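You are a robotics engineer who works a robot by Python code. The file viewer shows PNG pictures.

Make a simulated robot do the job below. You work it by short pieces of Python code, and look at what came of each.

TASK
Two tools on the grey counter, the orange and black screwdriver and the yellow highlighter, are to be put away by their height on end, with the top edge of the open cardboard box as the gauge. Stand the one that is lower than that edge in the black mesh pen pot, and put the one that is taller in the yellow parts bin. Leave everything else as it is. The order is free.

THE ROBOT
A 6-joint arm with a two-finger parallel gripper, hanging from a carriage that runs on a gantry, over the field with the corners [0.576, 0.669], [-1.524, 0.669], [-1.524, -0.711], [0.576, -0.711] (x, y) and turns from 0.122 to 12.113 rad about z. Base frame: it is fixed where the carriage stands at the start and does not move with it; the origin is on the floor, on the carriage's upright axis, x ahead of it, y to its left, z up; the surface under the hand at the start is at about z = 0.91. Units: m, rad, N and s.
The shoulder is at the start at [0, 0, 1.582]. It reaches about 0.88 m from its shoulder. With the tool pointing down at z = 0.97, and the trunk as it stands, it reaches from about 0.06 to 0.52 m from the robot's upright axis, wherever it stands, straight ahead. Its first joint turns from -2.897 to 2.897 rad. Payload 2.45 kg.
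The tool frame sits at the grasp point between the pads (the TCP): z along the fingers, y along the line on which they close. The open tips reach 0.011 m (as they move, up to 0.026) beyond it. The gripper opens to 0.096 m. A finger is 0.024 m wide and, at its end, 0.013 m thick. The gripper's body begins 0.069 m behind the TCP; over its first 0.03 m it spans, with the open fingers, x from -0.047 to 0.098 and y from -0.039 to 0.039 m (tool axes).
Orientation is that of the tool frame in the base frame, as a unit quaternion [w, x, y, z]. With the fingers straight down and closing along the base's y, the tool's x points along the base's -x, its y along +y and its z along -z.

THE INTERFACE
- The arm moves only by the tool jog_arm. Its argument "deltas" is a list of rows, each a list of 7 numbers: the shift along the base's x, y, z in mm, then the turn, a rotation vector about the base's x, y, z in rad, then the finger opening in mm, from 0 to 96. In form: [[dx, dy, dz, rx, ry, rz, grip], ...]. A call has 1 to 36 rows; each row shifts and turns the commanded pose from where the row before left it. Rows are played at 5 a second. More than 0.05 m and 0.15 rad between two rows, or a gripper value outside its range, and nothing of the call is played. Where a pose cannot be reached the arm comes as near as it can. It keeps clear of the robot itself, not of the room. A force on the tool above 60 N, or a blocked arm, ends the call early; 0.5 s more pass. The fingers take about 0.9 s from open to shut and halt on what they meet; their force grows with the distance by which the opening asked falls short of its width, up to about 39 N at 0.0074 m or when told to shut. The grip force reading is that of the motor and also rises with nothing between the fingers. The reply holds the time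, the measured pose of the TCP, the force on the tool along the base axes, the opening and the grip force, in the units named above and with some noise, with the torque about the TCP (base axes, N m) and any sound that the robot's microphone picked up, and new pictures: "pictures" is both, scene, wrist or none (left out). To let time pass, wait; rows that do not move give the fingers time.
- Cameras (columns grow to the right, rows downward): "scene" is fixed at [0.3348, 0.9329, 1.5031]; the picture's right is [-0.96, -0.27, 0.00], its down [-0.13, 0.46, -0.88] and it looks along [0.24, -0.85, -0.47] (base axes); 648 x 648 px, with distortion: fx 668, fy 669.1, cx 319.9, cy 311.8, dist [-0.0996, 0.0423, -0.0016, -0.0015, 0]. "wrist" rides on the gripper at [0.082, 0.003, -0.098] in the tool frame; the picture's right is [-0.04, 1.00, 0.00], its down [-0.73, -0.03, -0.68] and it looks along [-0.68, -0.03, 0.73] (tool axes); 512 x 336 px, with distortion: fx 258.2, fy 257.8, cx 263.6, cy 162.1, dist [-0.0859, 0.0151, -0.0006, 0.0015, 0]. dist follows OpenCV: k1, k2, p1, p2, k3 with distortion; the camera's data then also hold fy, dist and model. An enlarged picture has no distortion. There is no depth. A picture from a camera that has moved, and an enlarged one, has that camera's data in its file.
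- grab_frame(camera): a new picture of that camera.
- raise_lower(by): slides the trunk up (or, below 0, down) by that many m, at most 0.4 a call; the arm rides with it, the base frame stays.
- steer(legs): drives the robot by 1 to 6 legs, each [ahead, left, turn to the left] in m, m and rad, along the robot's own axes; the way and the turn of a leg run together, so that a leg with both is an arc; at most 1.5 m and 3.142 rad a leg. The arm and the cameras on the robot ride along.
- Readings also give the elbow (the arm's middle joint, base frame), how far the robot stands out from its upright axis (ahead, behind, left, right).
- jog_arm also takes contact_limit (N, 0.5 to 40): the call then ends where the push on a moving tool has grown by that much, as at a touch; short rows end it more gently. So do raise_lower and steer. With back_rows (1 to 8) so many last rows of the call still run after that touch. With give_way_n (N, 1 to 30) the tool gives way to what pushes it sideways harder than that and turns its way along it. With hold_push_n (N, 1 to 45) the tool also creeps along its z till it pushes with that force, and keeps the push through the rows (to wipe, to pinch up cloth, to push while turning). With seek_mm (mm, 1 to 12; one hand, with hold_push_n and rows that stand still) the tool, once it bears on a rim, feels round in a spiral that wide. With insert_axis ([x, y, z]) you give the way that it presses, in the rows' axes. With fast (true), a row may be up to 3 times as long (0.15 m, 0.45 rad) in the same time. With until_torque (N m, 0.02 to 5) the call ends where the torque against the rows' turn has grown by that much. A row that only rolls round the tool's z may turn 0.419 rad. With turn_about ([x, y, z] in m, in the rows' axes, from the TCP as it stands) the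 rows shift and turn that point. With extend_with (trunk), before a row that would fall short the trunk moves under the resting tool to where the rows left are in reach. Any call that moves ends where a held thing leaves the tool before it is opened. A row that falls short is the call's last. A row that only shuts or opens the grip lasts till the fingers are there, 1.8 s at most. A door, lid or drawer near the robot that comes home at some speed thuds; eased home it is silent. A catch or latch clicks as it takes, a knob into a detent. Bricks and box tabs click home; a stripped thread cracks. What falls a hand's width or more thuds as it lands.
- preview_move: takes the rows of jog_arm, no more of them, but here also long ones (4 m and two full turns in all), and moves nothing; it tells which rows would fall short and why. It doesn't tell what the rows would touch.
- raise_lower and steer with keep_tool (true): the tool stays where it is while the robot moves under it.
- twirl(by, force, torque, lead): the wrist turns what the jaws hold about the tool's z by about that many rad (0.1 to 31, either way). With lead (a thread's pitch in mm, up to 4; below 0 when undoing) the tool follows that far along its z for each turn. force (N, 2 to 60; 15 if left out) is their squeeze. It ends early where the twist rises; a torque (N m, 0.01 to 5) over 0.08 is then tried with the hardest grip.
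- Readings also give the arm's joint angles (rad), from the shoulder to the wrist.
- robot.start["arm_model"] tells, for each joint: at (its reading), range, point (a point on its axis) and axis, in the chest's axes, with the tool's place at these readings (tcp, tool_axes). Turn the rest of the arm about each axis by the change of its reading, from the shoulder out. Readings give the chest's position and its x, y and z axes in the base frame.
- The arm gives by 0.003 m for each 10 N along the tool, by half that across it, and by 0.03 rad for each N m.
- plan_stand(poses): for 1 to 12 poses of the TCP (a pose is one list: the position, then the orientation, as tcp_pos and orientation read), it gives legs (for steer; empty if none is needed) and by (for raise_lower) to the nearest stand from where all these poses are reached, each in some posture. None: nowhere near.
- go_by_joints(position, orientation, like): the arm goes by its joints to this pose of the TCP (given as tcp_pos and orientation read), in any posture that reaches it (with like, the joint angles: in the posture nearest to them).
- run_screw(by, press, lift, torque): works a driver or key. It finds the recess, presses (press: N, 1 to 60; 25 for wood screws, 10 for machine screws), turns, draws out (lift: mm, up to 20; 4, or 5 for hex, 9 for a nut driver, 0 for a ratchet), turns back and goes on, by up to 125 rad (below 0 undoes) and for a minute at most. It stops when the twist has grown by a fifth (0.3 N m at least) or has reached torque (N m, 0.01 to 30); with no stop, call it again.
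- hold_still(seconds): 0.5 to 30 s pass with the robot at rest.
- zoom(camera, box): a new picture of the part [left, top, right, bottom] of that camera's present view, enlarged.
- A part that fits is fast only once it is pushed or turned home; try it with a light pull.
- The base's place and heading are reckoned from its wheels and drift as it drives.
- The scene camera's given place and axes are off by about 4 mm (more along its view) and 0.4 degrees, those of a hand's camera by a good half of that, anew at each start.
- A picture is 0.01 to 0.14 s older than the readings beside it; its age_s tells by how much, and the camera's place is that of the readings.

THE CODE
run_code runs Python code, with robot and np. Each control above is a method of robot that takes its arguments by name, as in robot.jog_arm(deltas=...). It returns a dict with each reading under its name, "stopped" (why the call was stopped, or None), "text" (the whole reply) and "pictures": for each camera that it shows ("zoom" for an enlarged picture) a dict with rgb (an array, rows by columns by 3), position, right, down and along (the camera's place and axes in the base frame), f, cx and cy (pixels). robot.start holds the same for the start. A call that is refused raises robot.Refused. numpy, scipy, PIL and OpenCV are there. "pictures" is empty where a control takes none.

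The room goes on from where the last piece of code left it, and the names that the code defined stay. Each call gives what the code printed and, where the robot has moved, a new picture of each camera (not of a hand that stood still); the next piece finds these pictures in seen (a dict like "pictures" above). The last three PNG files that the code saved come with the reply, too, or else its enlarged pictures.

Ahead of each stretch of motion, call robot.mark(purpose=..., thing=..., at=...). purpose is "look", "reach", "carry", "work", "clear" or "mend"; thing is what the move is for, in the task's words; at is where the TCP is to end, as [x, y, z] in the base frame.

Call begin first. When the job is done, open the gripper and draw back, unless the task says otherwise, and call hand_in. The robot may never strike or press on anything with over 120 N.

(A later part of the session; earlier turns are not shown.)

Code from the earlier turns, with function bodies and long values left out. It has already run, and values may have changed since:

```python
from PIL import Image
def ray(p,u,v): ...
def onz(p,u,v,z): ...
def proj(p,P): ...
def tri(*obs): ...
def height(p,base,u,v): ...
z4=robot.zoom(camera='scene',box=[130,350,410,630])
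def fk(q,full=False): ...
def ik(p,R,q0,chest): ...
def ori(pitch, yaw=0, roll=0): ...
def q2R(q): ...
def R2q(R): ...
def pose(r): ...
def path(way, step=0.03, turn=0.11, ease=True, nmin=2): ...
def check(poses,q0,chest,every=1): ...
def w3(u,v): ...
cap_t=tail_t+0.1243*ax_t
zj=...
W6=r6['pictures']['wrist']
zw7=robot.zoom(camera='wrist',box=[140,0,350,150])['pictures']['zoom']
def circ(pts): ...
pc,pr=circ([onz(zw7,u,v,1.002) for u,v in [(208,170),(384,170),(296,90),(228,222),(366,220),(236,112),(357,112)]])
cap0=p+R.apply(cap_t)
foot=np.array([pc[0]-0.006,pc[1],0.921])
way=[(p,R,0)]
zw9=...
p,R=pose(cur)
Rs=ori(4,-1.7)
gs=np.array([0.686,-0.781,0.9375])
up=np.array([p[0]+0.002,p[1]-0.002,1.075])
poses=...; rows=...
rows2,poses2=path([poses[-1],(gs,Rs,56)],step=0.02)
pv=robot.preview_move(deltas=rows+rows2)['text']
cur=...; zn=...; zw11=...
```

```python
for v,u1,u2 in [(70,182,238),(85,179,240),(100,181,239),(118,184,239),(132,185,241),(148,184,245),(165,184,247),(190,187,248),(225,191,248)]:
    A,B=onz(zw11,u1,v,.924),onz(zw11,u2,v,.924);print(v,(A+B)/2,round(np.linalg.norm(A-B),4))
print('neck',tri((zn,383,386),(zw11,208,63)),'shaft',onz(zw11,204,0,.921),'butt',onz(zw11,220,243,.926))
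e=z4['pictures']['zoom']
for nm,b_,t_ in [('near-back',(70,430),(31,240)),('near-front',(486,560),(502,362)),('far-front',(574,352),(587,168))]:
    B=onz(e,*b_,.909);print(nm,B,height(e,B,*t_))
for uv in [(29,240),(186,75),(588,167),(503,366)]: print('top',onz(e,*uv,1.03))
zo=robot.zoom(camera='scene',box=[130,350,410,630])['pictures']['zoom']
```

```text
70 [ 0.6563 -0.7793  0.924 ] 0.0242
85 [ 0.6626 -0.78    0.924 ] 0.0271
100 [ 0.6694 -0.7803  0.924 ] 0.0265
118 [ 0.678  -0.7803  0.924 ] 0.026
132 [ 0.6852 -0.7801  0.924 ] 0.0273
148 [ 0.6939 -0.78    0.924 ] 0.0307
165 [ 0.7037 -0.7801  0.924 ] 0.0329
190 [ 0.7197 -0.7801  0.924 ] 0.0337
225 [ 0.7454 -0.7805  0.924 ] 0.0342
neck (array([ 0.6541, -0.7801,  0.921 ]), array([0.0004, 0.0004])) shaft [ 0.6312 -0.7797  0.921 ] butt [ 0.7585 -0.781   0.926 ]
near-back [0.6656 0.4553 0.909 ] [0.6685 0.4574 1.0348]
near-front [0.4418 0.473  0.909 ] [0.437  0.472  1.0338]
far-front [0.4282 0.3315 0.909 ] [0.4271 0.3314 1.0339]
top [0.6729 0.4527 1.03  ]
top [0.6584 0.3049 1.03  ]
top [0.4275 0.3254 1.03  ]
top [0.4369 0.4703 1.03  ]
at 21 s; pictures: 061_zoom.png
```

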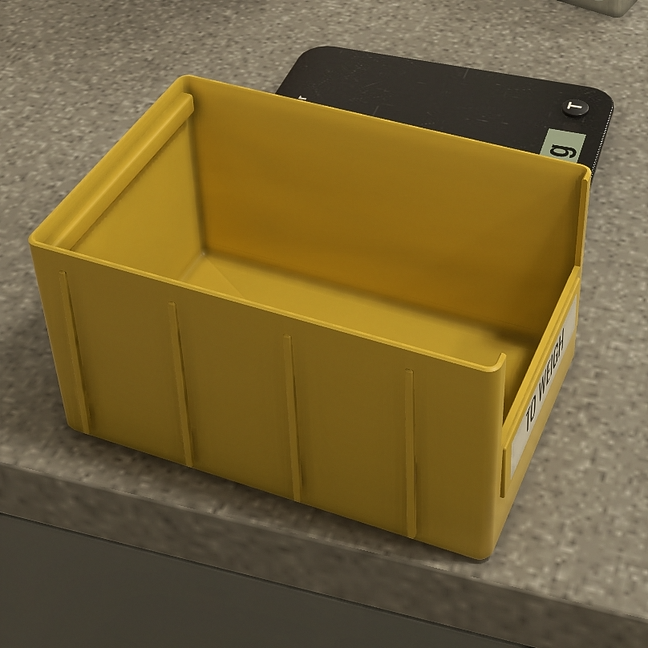

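```python
p,R=pose(cur)
Rs=ori(3,-0.8);gs=np.array([0.677,-0.780,0.9385])
robot.mark(purpose='reach',thing='orange and black screwdriver',at=[float(x) for x in gs])
rows,poses=path([(p,R,56),(gs,Rs,46)],step=0.02)
r12=robot.jog_arm(deltas=rows,pictures='wrist');cur=r12;print(r12['text'])
w=r12['pictures']['wrist']['rgb'].astype(int)
m=(w[...,0]>140)&(w[...,0]-w[...,1]>55)&(w[...,0]-w[...,2]>80);m[:,:200]=0;m[:,330:]=0
ys,xs=np.nonzero(m);print(len(xs),xs.mean() if len(xs) else None)
if r12['stopped'] is None and len(xs)>300 and abs(xs.mean()-264)<12:
    r13=robot.jog_arm(deltas=[[0,0,0,0,0,0,0]],pictures='both');cur=r13;print(r13['text'])
zp=robot.zoom(camera='scene',box=[310,130,425,245])['pictures']['zoom']
```

```text
t: 22.7
tcp_pos: [0.6777, -0.7793, 0.9389]
orientation: [0.028, 0.009, 1.0, 0.0]
force: [0.4, 0.0, -0.1]
moment: [0.01, -0.02, -0.01]
grip_width: 0.0467
gripper_force: 0.1
joint angles: [0.925, 0.517, 0.0, 0.73, 0.047, -1.213, -0.929]
elbow: [0.5021, -0.5582, 1.2926]
joints allow a turn about the tool's z of: [3.84, -2.094]
trunk travel left (down, up): [-0.536, 0.066]
robot x, y, heading: [0.3743, -0.3896, -0.002]
stands out: [0.347, 0.096, 0.109, 0.438]
chest position: [0.3762, -0.3912, 1.5818]
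chest axes: [[1.0, -0.0051, 0.0], [0.0051, 1.0, 0.0], [0.0, 0.0, 1.0]]
2069 253.96665055582406
t: 23.4
tcp_pos: [0.6777, -0.7794, 0.9392]
orientation: [0.028, 0.009, 1.0, 0.0]
force: [-0.2, 0.0, 0.2]
mean force: [0.08, 0.05, 0.48]
moment: [-0.02, 0.01, 0.05]
grip_width: 0.0285
gripper_force: 39.2
joint angles: [0.927, 0.515, 0.0, 0.733, 0.047, -1.213, -0.929]
elbow: [0.4981, -0.5558, 1.29]
joints allow a turn about the tool's z of: [3.84, -2.094]
trunk travel left (down, up): [-0.536, 0.066]
robot x, y, heading: [0.3743, -0.3896, -0.002]
stands out: [0.347, 0.096, 0.109, 0.438]
chest position: [0.3762, -0.3912, 1.5818]
chest axes: [[1.0, -0.0051, 0.0], [0.0051, 1.0, 0.0], [0.0, 0.0, 1.0]]
at 23 s; pictures: scene, wrist, 064_zoom.png
```

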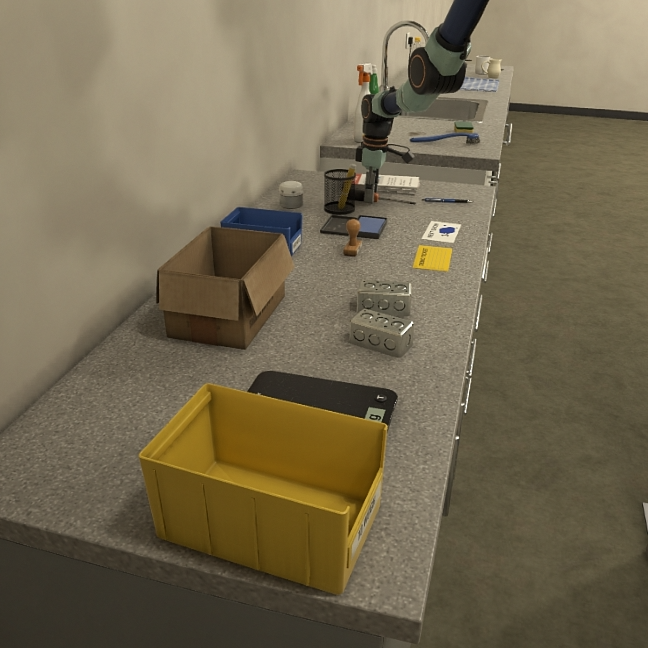

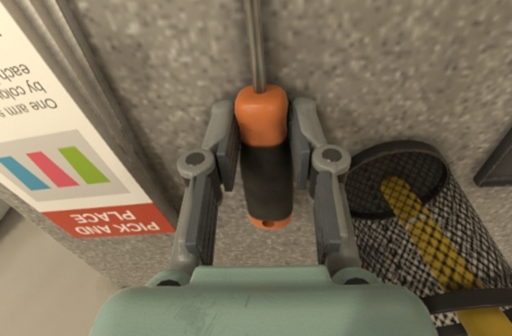

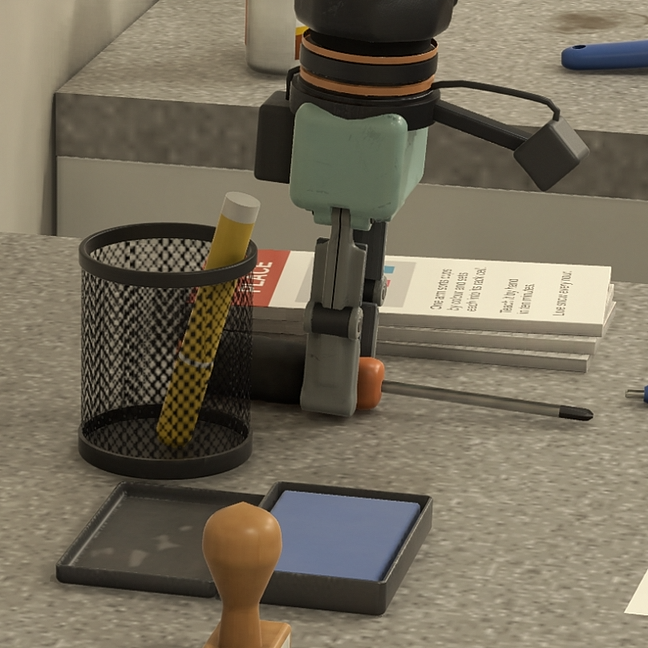

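```python
p,R=pose(cur)
butt_t=R.inv().apply(np.array([0.7565,-0.781,0.926])-p);tip_t=R.inv().apply(np.array([0.5505,-0.779,0.916])-p);zgrip=p[2]
robot.mark(purpose='carry',thing='orange and black screwdriver',at=[0.568,0.395,0.943])
Rc=ori(3,12)
rows,poses=path([(p,R,0),(p+[-0.004,0,0.075],R,0),([0.670,-0.768,1.088],ori(3,1),0),([0.668,-0.72,1.103],ori(3,6),0),([0.668,-0.635,1.103],Rc,0)],step=0.035)
check(poses,cur['joint angles'],cur['chest position'])
pv=robot.preview_move(deltas=rows)['text'];print(pv)
if pv.startswith('every row'):
    r14=robot.jog_arm(deltas=rows,pictures='both');cur=r14;print(r14['text'])
    zq=robot.zoom(camera='scene',box=[310,100,440,230])['pictures']['zoom']
    p,R=pose(cur);print(proj(zq,p+R.apply(butt_t)),proj(zq,p+R.apply(tip_t)))
```

```text
0 [ 0.678 -0.779  0.939] [ 0.93  0.52  0.    0.72  0.05 -1.21 -0.93] 0.0 elbow [ 0.5  -0.56  1.29]
1 [ 0.677 -0.779  0.95 ] [ 0.93  0.5   0.    0.8   0.05 -1.27 -0.93] 0.0 elbow [ 0.5  -0.55  1.29]
2 [ 0.676 -0.779  0.973] [ 0.93  0.46  0.    0.95  0.05 -1.37 -0.92] 0.0 elbow [ 0.49 -0.54  1.28]
3 [ 0.674 -0.779  1.004] [ 0.94  0.43  0.    1.1   0.05 -1.5  -0.92] 0.0 elbow [ 0.48 -0.54  1.27]
4 [ 0.673 -0.778  1.037] [ 0.94  0.41  0.    1.24  0.04 -1.61 -0.92] 0.0 elbow [ 0.48 -0.53  1.27]
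5 [ 0.671 -0.774  1.072] [ 0.93  0.4   0.    1.37  0.04 -1.73 -0.93] 0.0 elbow [ 0.48 -0.53  1.27]
6 [ 0.67  -0.764  1.092] [ 0.92  0.38  0.    1.46  0.04 -1.81 -0.94] 0.0 elbow [ 0.48 -0.52  1.27]
7 [ 0.668 -0.732  1.102] [ 0.88  0.31  0.    1.6   0.05 -1.88 -0.95] 0.0 elbow [ 0.47 -0.5   1.26]
8 [ 0.668 -0.701  1.103] [ 0.84  0.25  0.    1.7   0.05 -1.91 -0.95] 0.0 elbow [ 0.46 -0.48  1.25]
9 [ 0.668 -0.67   1.103] [ 0.79  0.19  0.    1.78  0.05 -1.94 -0.94] 0.0 elbow [ 0.45 -0.46  1.24]
10 [ 0.668 -0.646  1.103] [ 0.74  0.14  0.    1.84  0.05 -1.95 -0.92] 0.0 elbow [ 0.44 -0.45  1.24]
11 [ 0.668 -0.635  1.103] [ 0.72  0.13  0.    1.86  0.05 -1.95 -0.91] 0.0 elbow [ 0.44 -0.44  1.24]
every row is in reach
t: 26.0
tcp_pos: [0.6679, -0.6369, 1.1048]
orientation: [0.026, -0.104, 0.994, 0.001]
force: [-0.6, 1.0, -0.9]
moment: [0.01, -0.02, -0.01]
grip_width: 0.0285
gripper_force: 38.8
joint angles: [0.719, 0.127, 0.0, 1.862, 0.044, -1.957, -0.913]
elbow: [0.4364, -0.4452, 1.2352]
joints allow a turn about the tool's z of: [3.84, -2.094]
trunk travel left (down, up): [-0.536, 0.066]
robot x, y, heading: [0.3743, -0.3896, -0.002]
stands out: [0.338, 0.097, 0.109, 0.299]
chest position: [0.3762, -0.3912, 1.5818]
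chest axes: [[1.0, -0.0051, 0.0], [0.0051, 1.0, 0.0001], [0.0, -0.0001, 1.0]]
[105.8495 241.7174] [525.8796 266.6451]
at 26 s; pictures: scene, wrist, 068_zoom.png
```

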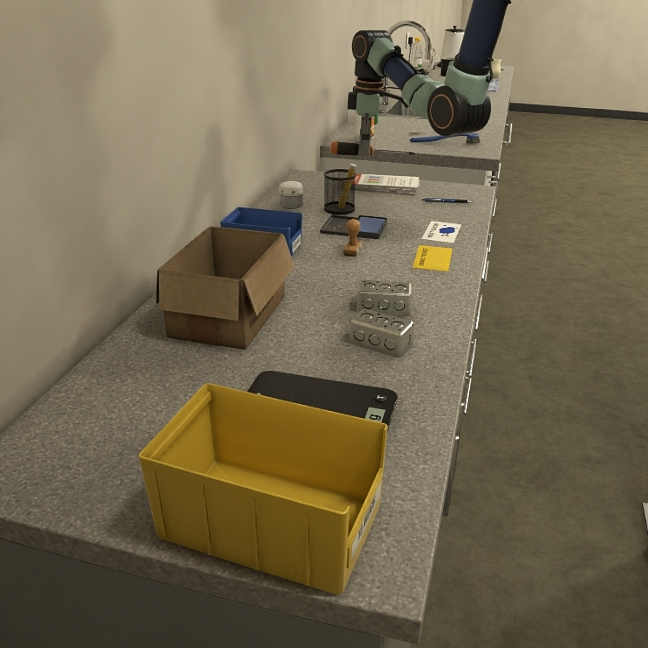

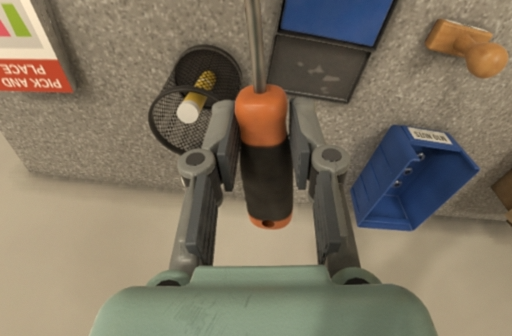

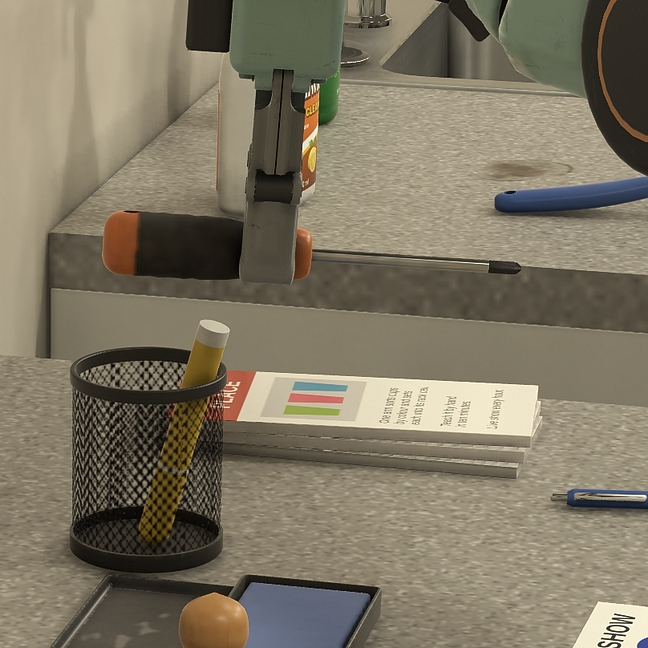

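```python
r15=robot.steer(legs=[[-0.099,1.038,0]]);cur=r15;print(r15['text'])
zr=robot.zoom(camera='scene',box=[125,300,425,600])['pictures']['zoom']
p,R=pose(cur);print(p+R.apply(butt_t),p+R.apply(tip_t),proj(zr,p+R.apply(butt_t)),proj(zr,p+R.apply(tip_t)))
W15=robot.grab_frame(camera='wrist')['pictures']['wrist']
Image.fromarray(W15['rgb']).resize((1536,1008),Image.BICUBIC).save('w15.png');Image.fromarray(zr['rgb']).save('zr.png')
```

```text
t: 31.5
tcp_pos: [0.5819, 0.4042, 1.1049]
orientation: [0.026, -0.091, 0.996, 0.002]
force: [-1.1, 0.1, -0.9]
moment: [-0.01, -0.01, -0.02]
grip_width: 0.0285
gripper_force: 39.0
joint angles: [0.719, 0.127, 0.0, 1.861, 0.044, -1.957, -0.915]
elbow: [0.3556, 0.6034, 1.2353]
trunk travel left (down, up): [-0.536, 0.066]
robot x, y, heading: [0.2965, 0.6574, -0.031]
stands out: [0.338, 0.097, 0.109, 0.3]
chest position: [0.2956, 0.6575, 1.5822]
chest axes: [[0.9996, -0.0295, 0.0], [0.0295, 0.9996, 0.0], [0.0, 0.0, 1.0]]
[0.6594 0.4183 1.0914] [0.4571 0.3793 1.0822] [ 78.1512 197.505 ] [487.0935 233.2331]
at 31 s; pictures: scene, wrist, w15.png, zr.png
```

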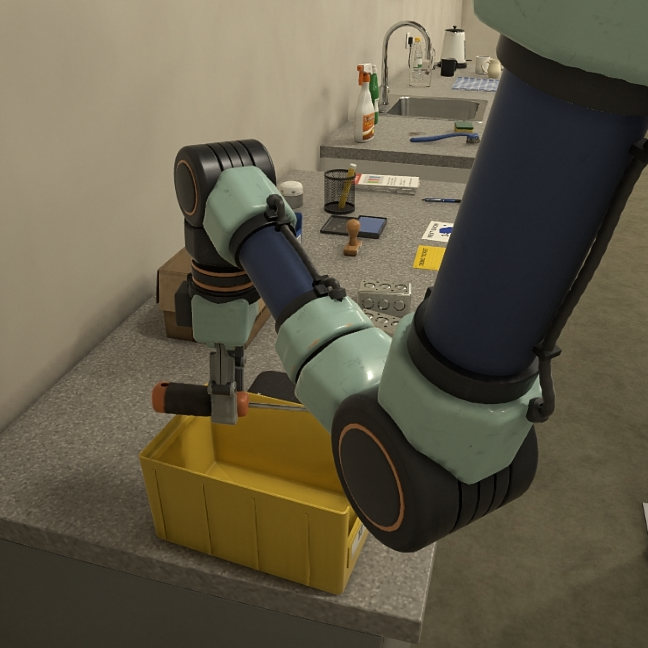

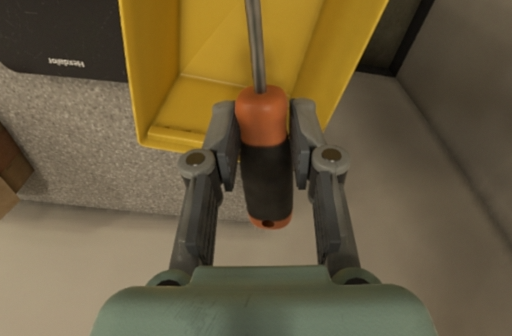

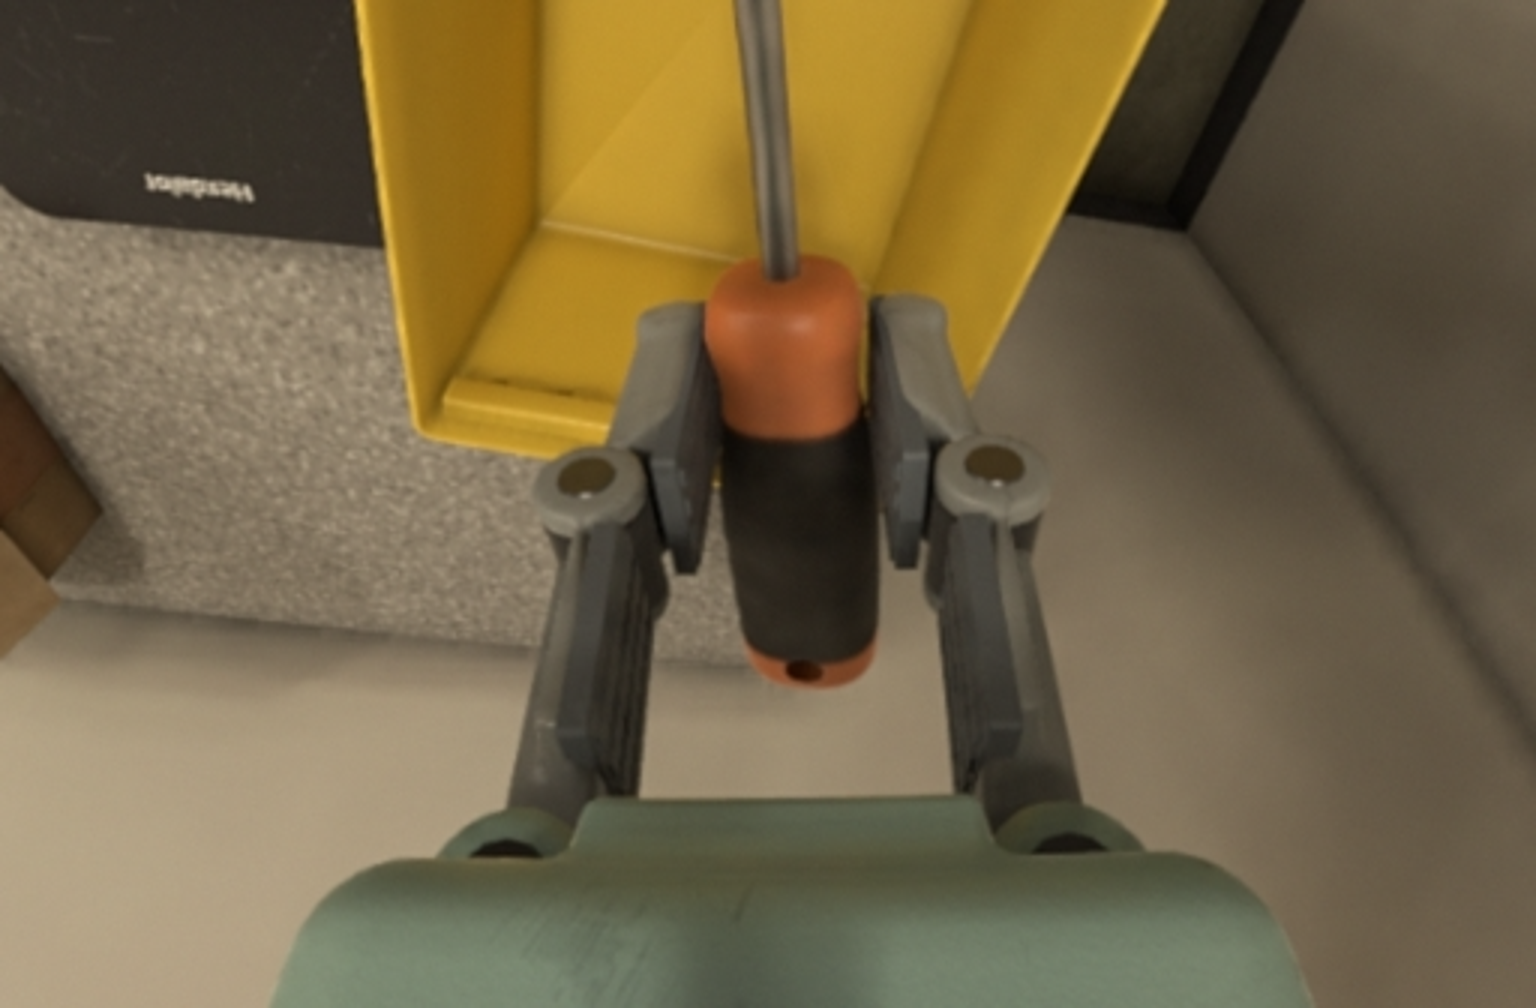

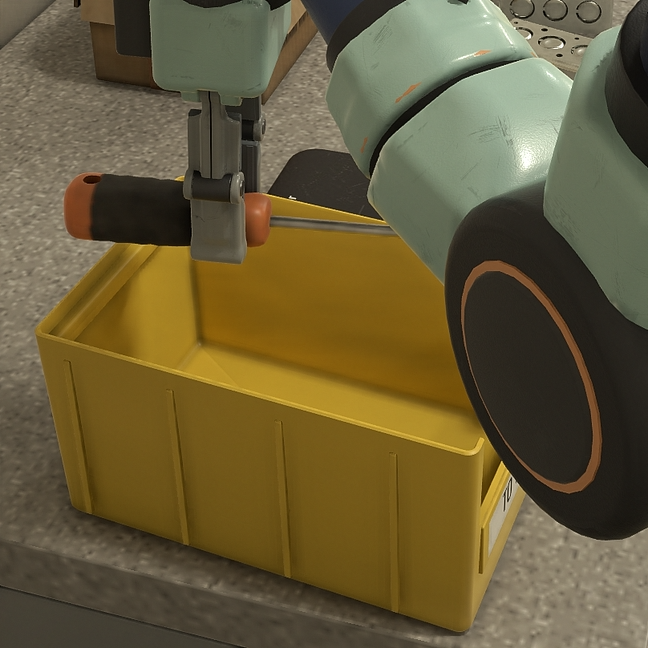

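```python
ZT=1.034
L=[onz(W15,*w3(*uv),ZT) for uv in [(357,0),(385,240),(414,420)]];Rr_=[onz(W15,*w3(*uv),ZT) for uv in [(1165,0),(1066,213),(975,395)]];Bk=[onz(W15,*w3(*uv),ZT) for uv in [(430,438),(548,458),(718,488)]]
print(L,Rr_,Bk,sep='\n')
ax=(L[2]-L[0])/np.linalg.norm(L[2]-L[0])+(Rr_[2]-Rr_[0])/np.linalg.norm(Rr_[2]-Rr_[0]);ax/=np.linalg.norm(ax);la=np.array([-ax[1],ax[0],0])
print('bin yaw',np.degrees(np.arctan2(ax[1],ax[0])))
l0=np.mean([x@la for x in L]);l1=np.mean([x@la for x in Rr_]);b1=np.mean([x@ax for x in Bk]);print(l0,l1,l1-l0,b1)
Cw=b1*ax+l0*la;print('corner wrist',Cw)
def inbin(P): return np.array([P@ax-b1,P@la-(l0+l1)/2,P[2]])
print('floor corner',inbin(onz(W15,*w3(543,224),.912)),inbin(onz(W15,*w3(735,262),.912)))
for zz in (1.025,1.02,1.01): print('ledge',zz,inbin(onz(W15,*w3(446,400),zz)),inbin(onz(W15,*w3(456,378),zz-.012)))
p,R=pose(cur);print('tcp',inbin(p),'butt',inbin(p+R.apply(butt_t)),'tip',inbin(p+R.apply(tip_t)))
# the same from the scene camera
T=[onz(e,*uv,ZT) for uv in [(27,242),(184,73),(591,166),(505,370)]];print(T,[np.linalg.norm(T[i]-T[i-1]) for i in range(4)])
axs=(T[0]-T[3]+T[1]-T[2]);axs/=np.linalg.norm(axs);las=np.array([-axs[1],axs[0],0]);Os=(T[0]+T[1])/2
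def inbs(P): return np.array([(P-Os)@axs,(P-Os)@las,P[2]])
def onplane(pp,u,v,P0,n):
    o,d=ray(pp,u,v);return o+d*((P0-o)@n)/(d@n)
print('ledge scene',[inbs(onplane(e,u,v,T[1]+0.008*las,las)) for u,v in [(184,93),(193,96),(193,112)]])
print('front wall top',inbs(onplane(e,580,267,T[1]+0.003*las,las)),inbs(onplane(e,574,268,T[1]+0.003*las,las)),'floor',inbs(onplane(e,206,253,T[1]+0.003*las,las)))
print('neck scene',inbs(onz(zr,270,221,1.0875)),'neck pred',inbin(p+R.apply((butt_t+tip_t)/2)),'butt scene',inbs(onz(zr,68,205,1.0914)))
```

```text
[array([0.5405, 0.3178, 1.034 ]), array([0.5917, 0.3131, 1.034 ]), array([0.6478, 0.3092, 1.034 ])]
[array([0.5197, 0.4688, 1.034 ]), array([0.5641, 0.4662, 1.034 ]), array([0.6175, 0.4618, 1.034 ])]
[array([0.6542, 0.3125, 1.034 ]), array([0.6575, 0.3462, 1.034 ]), array([0.663 , 0.3963, 1.034 ])]
bin yaw -4.349061417598057
0.35748538310698547 0.5072891536256545 0.14980377051866905 0.6296976872608266
corner wrist [0.655  0.3087 0.    ]
floor corner [-0.006  -0.0665  0.912 ] [-0.005   0.0108  0.912 ]
ledge 1.025 [-0.0084 -0.0687  1.025 ] [-0.0069 -0.0695  1.013 ]
ledge 1.02 [-0.0038 -0.0706  1.02  ] [-0.0025 -0.0714  1.008 ]
ledge 1.01 [ 0.0054 -0.0745  1.01  ] [ 0.0062 -0.0751  0.998 ]
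tcp [-0.0801  0.0148  1.1049] butt [-0.0039  0.0347  1.0914] tip [-0.2027 -0.0196  1.0822]
[array([0.6702, 0.4583, 1.034 ]), array([0.6576, 0.3087, 1.034 ]), array([0.4254, 0.3293, 1.034 ]), array([0.4346, 0.4763, 1.034 ])] [np.float64(0.23628290165458976), np.float64(0.15009888077925954), np.float64(0.23307189709528547), np.float64(0.1472413017475278)]
ledge scene [array([-0.004 , -0.067 ,  1.0268]), array([-0.0095, -0.067 ,  1.0261]), array([-0.0085, -0.067 ,  1.0151])]
front wall top [-0.231  -0.072   0.9684] [-0.2278 -0.072   0.9667] floor [-0.0052 -0.072   0.9093]
neck scene [-0.104   0.0137  1.0875] neck pred [-0.1033  0.0076  1.0868] butt scene [-0.0061  0.0416  1.0914]
at 31 s; pictures: none, as the robot has not moved
```

```python
def frombin(a_,l_,z_): return (b1+a_)*ax+((l0+l1)/2+l_)*la+np.array([0,0,z_])
p,R=pose(cur)
Rb=ori(3,14)
w1=frombin(-0.0975,0.0,1.072);w2=frombin(-0.097,0,1.02);w3_=frombin(-0.0955,0,0.949)
for w_ in (w1,w2,w3_): print(w_,inbin(w_+Rb.apply(butt_t)),inbin(w_+Rb.apply(tip_t)),inbin(w_+Rb.apply([0.082,0.003,-0.098])))
rows,poses=path([(p,R,0),(w1,Rb,0),(w2,Rb,0),(w3_,Rb,0)],step=0.018)
check(poses,cur['joint angles'],cur['chest position'],3)
pv=robot.preview_move(deltas=rows+[[0,0,-12,0,0,0,0]])['text'];print(pv)
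if pv.startswith('every row'):
    robot.mark(purpose='carry',thing='orange and black screwdriver',at=[float(w3_[0]),float(w3_[1]),0.942])
    r16=robot.jog_arm(deltas=rows);cur=r16;print(r16['text'])
    if r16['stopped'] is None and np.linalg.norm(r16['force'])<3.5:
        r17=robot.jog_arm(deltas=[[0,0,-2.5,0,0,0,0]]*5,contact_limit=3,pictures='both');cur=r17;print(r17['text'])
    zs=robot.zoom(camera='scene',box=[125,300,425,600])['pictures']['zoom']
```

```text
[0.5635 0.3908 1.072 ] [-0.0227  0.0246  1.0585] [-0.2177 -0.0419  1.0493] [-0.181  -0.0245  1.1656]
[0.564  0.3907 1.02  ] [-0.0222  0.0246  1.0065] [-0.2172 -0.0419  0.9973] [-0.1805 -0.0245  1.1136]
[0.5654 0.3906 0.949 ] [-0.0207  0.0246  0.9355] [-0.2157 -0.0419  0.9263] [-0.179  -0.0245  1.0426]
0 [0.582 0.404 1.105] [ 0.75  0.13  0.    1.86  0.04 -1.96 -0.91] 0.0 elbow [0.36 0.6  1.24]
3 [0.564 0.391 1.078] [ 0.81  0.1   0.    1.8   0.05 -1.88 -1.03] 0.0 elbow [0.35 0.6  1.23]
6 [0.564 0.391 1.031] [ 0.81  0.09  0.    1.67  0.05 -1.73 -1.05] 0.0 elbow [0.34 0.61 1.23]
9 [0.565 0.391 0.983] [ 0.81  0.09  0.    1.5   0.05 -1.57 -1.05] 0.0 elbow [0.34 0.61 1.23]
12 [0.565 0.391 0.949] [ 0.81  0.11  0.    1.37  0.05 -1.45 -1.06] 0.0 elbow [0.35 0.6  1.23]
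every row is in reach
t: 34.1
tcp_pos: [0.5647, 0.3901, 0.9466]
orientation: [0.026, -0.124, 0.992, 0.004]
force: [0.5, -1.4, -1.1]
moment: [0.02, -0.01, -0.02]
grip_width: 0.0285
gripper_force: 39.0
joint angles: [0.782, 0.105, 0.0, 1.372, 0.045, -1.45, -1.065]
elbow: [0.3484, 0.6002, 1.2345]
joints allow a turn about the tool's z of: [4.014, -1.92]
trunk travel left (down, up): [-0.536, 0.066]
robot x, y, heading: [0.2965, 0.6576, -0.031]
stands out: [0.321, 0.097, 0.109, 0.316]
chest position: [0.2956, 0.6577, 1.5822]
chest axes: [[0.9996, -0.0295, -0.0001], [0.0295, 0.9996, 0.0], [0.0001, 0.0, 1.0]]
t: 35.3
tcp_pos: [0.5647, 0.3906, 0.9444]
orientation: [0.027, -0.124, 0.992, 0.001]
force: [0.5, -0.3, 1.2]
moment: [0.02, -0.05, 0.01]
grip_width: 0.0285
gripper_force: 38.9
joint angles: [0.78, 0.105, 0.0, 1.36, 0.047, -1.435, -1.063]
elbow: [0.3477, 0.607, 1.2323]
joints allow a turn about the tool's z of: [4.014, -1.92]
trunk travel left (down, up): [-0.536, 0.066]
robot x, y, heading: [0.2965, 0.6576, -0.031]
stands out: [0.321, 0.097, 0.109, 0.315]
chest position: [0.2957, 0.6577, 1.5822]
chest axes: [[0.9996, -0.0295, 0.0], [0.0295, 0.9996, 0.0], [0.0, 0.0, 1.0]]
stopped in row 4: the force on the tool changed by as much as was asked; the commanded pose now lies on the row's line, as far along as the tool got
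at 35 s; pictures: scene, wrist, 077_zoom.png
```

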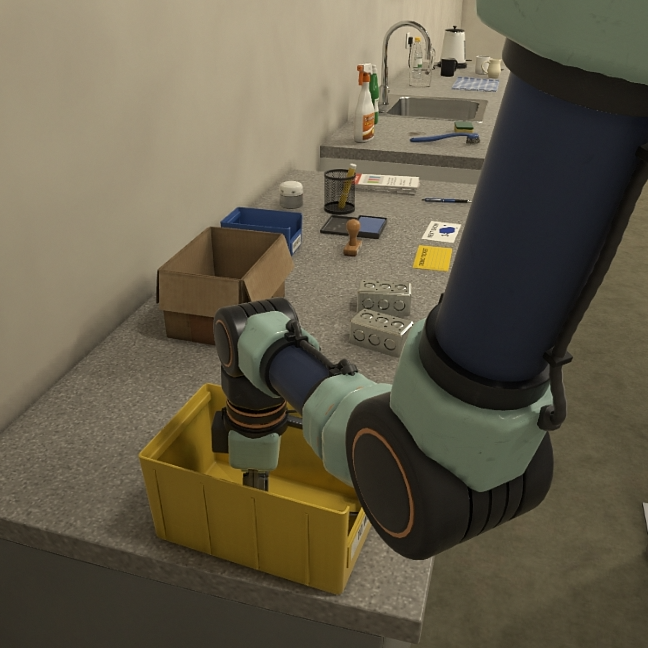

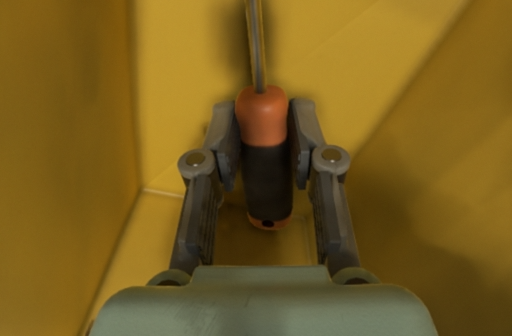

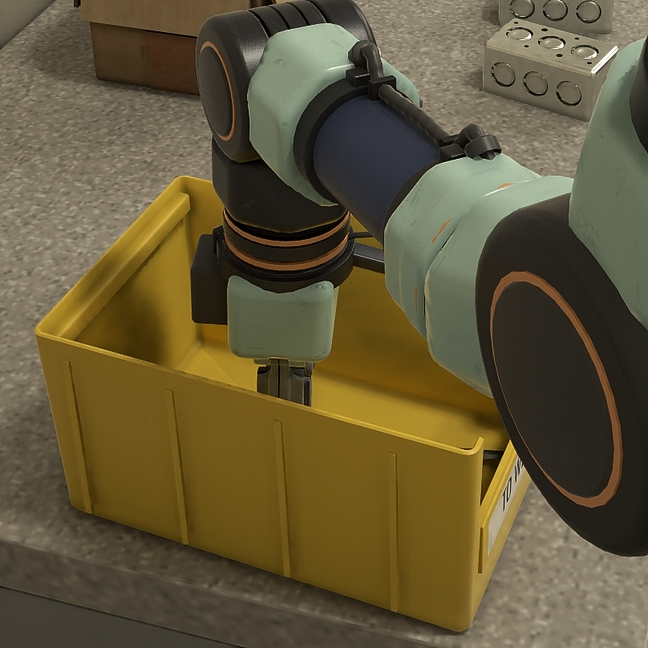

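```python
p,R=pose(cur)
end=np.array([0.48,0.37,1.112])
rows,poses=path([(p,R,50),(p+[0,0,0.11],R,50),([0.55,0.387,1.095],R,60),(end,ori(5,14),96)],step=0.035)
check(poses,cur['joint angles'],cur['chest position'],2)
pv=robot.preview_move(deltas=rows)['text'];print(pv)
if pv.startswith('every row'):
    robot.mark(purpose='clear',thing='orange and black screwdriver',at=[float(x) for x in end])
    r18=robot.jog_arm(deltas=[[0,0,0,0,0,0,50]]+rows,pictures='both');cur=r18;print(r18['text'])
    zt=robot.zoom(camera='scene',box=[125,300,425,600])['pictures']['zoom']
    zu=robot.zoom(camera='scene',box=[300,140,440,280])['pictures']['zoom']
```

```text
0 [0.565 0.391 0.944] [ 0.81  0.11  0.    1.36  0.05 -1.43 -1.06] 0.0 elbow [0.35 0.6  1.23]
2 [0.565 0.391 0.98 ] [ 0.81  0.09  0.    1.5   0.04 -1.56 -1.06] 0.0 elbow [0.34 0.61 1.23]
4 [0.565 0.391 1.043] [ 0.81  0.09  0.    1.7   0.05 -1.76 -1.05] 0.0 elbow [0.34 0.61 1.23]
6 [0.546 0.386 1.098] [ 0.85  0.09  0.    1.88  0.05 -1.95 -1.08] 0.0 elbow [0.34 0.61 1.23]
8 [0.494 0.373 1.112] [ 1.01  0.04  0.    1.99  0.08 -2.   -1.22] 0.0 elbow [0.32 0.61 1.23]
9 [0.48  0.37  1.112] [ 1.06  0.03  0.    2.    0.09 -2.01 -1.26] 0.0004 elbow [0.32 0.62 1.23]
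every row is in reach
t: 38.2
tcp_pos: [0.4813, 0.3715, 1.1094]
orientation: [0.044, -0.12, 0.992, 0.005]
force: [-0.2, 0.5, -0.1]
moment: [0.0, 0.03, -0.04]
grip_width: 0.0959
gripper_force: 0.1
joint angles: [1.021, 0.03, 0.0, 2.0, 0.093, -2.004, -1.251]
elbow: [0.3212, 0.6152, 1.229]
joints allow a turn about the tool's z of: [4.189, -1.745]
trunk travel left (down, up): [-0.536, 0.066]
robot x, y, heading: [0.2965, 0.6576, -0.031]
stands out: [0.282, 0.095, 0.109, 0.351]
chest position: [0.2957, 0.6577, 1.5822]
chest axes: [[0.9996, -0.0295, 0.0], [0.0295, 0.9996, 0.0], [0.0, 0.0, 1.0]]
at 38 s; pictures: scene, wrist, 081_zoom.png, 082_zoom.png
```

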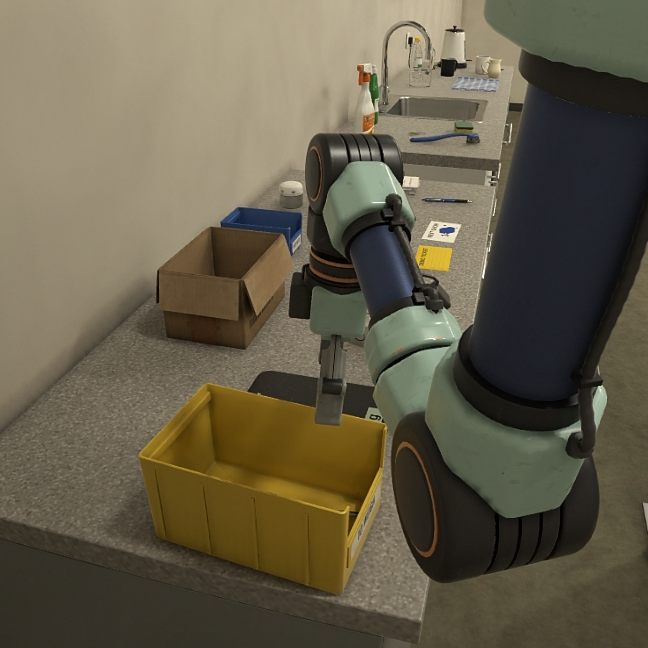

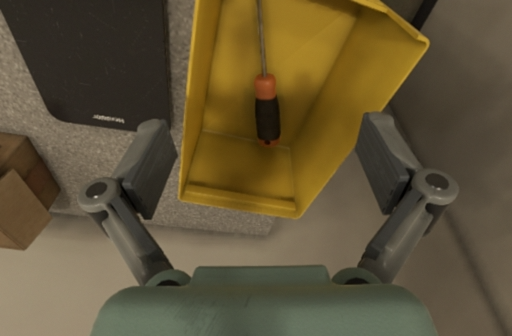

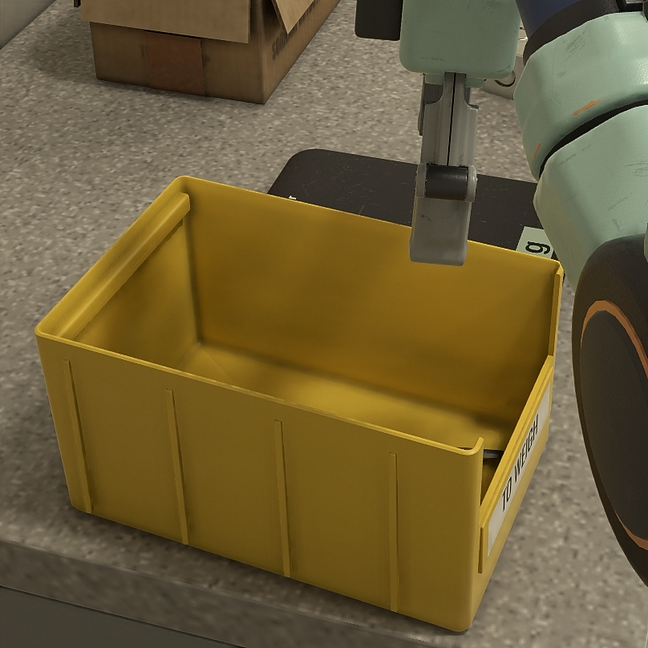

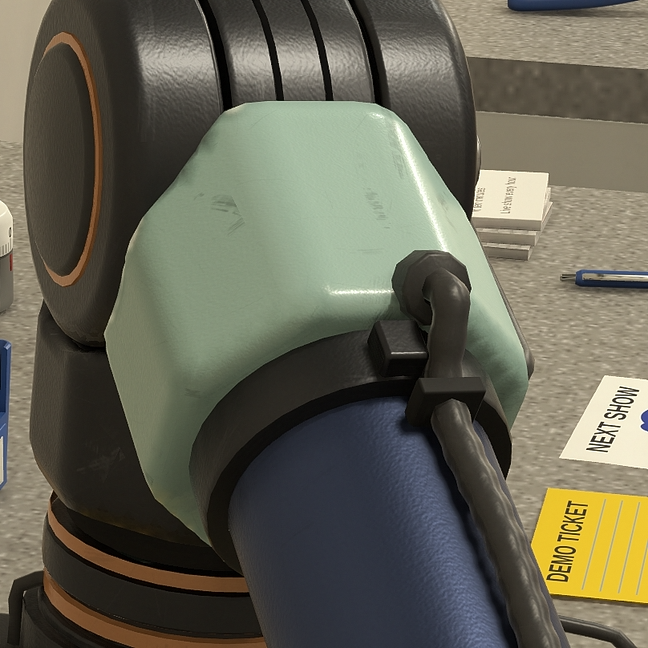

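Request:
hand_in()

```text
Handed in.
```

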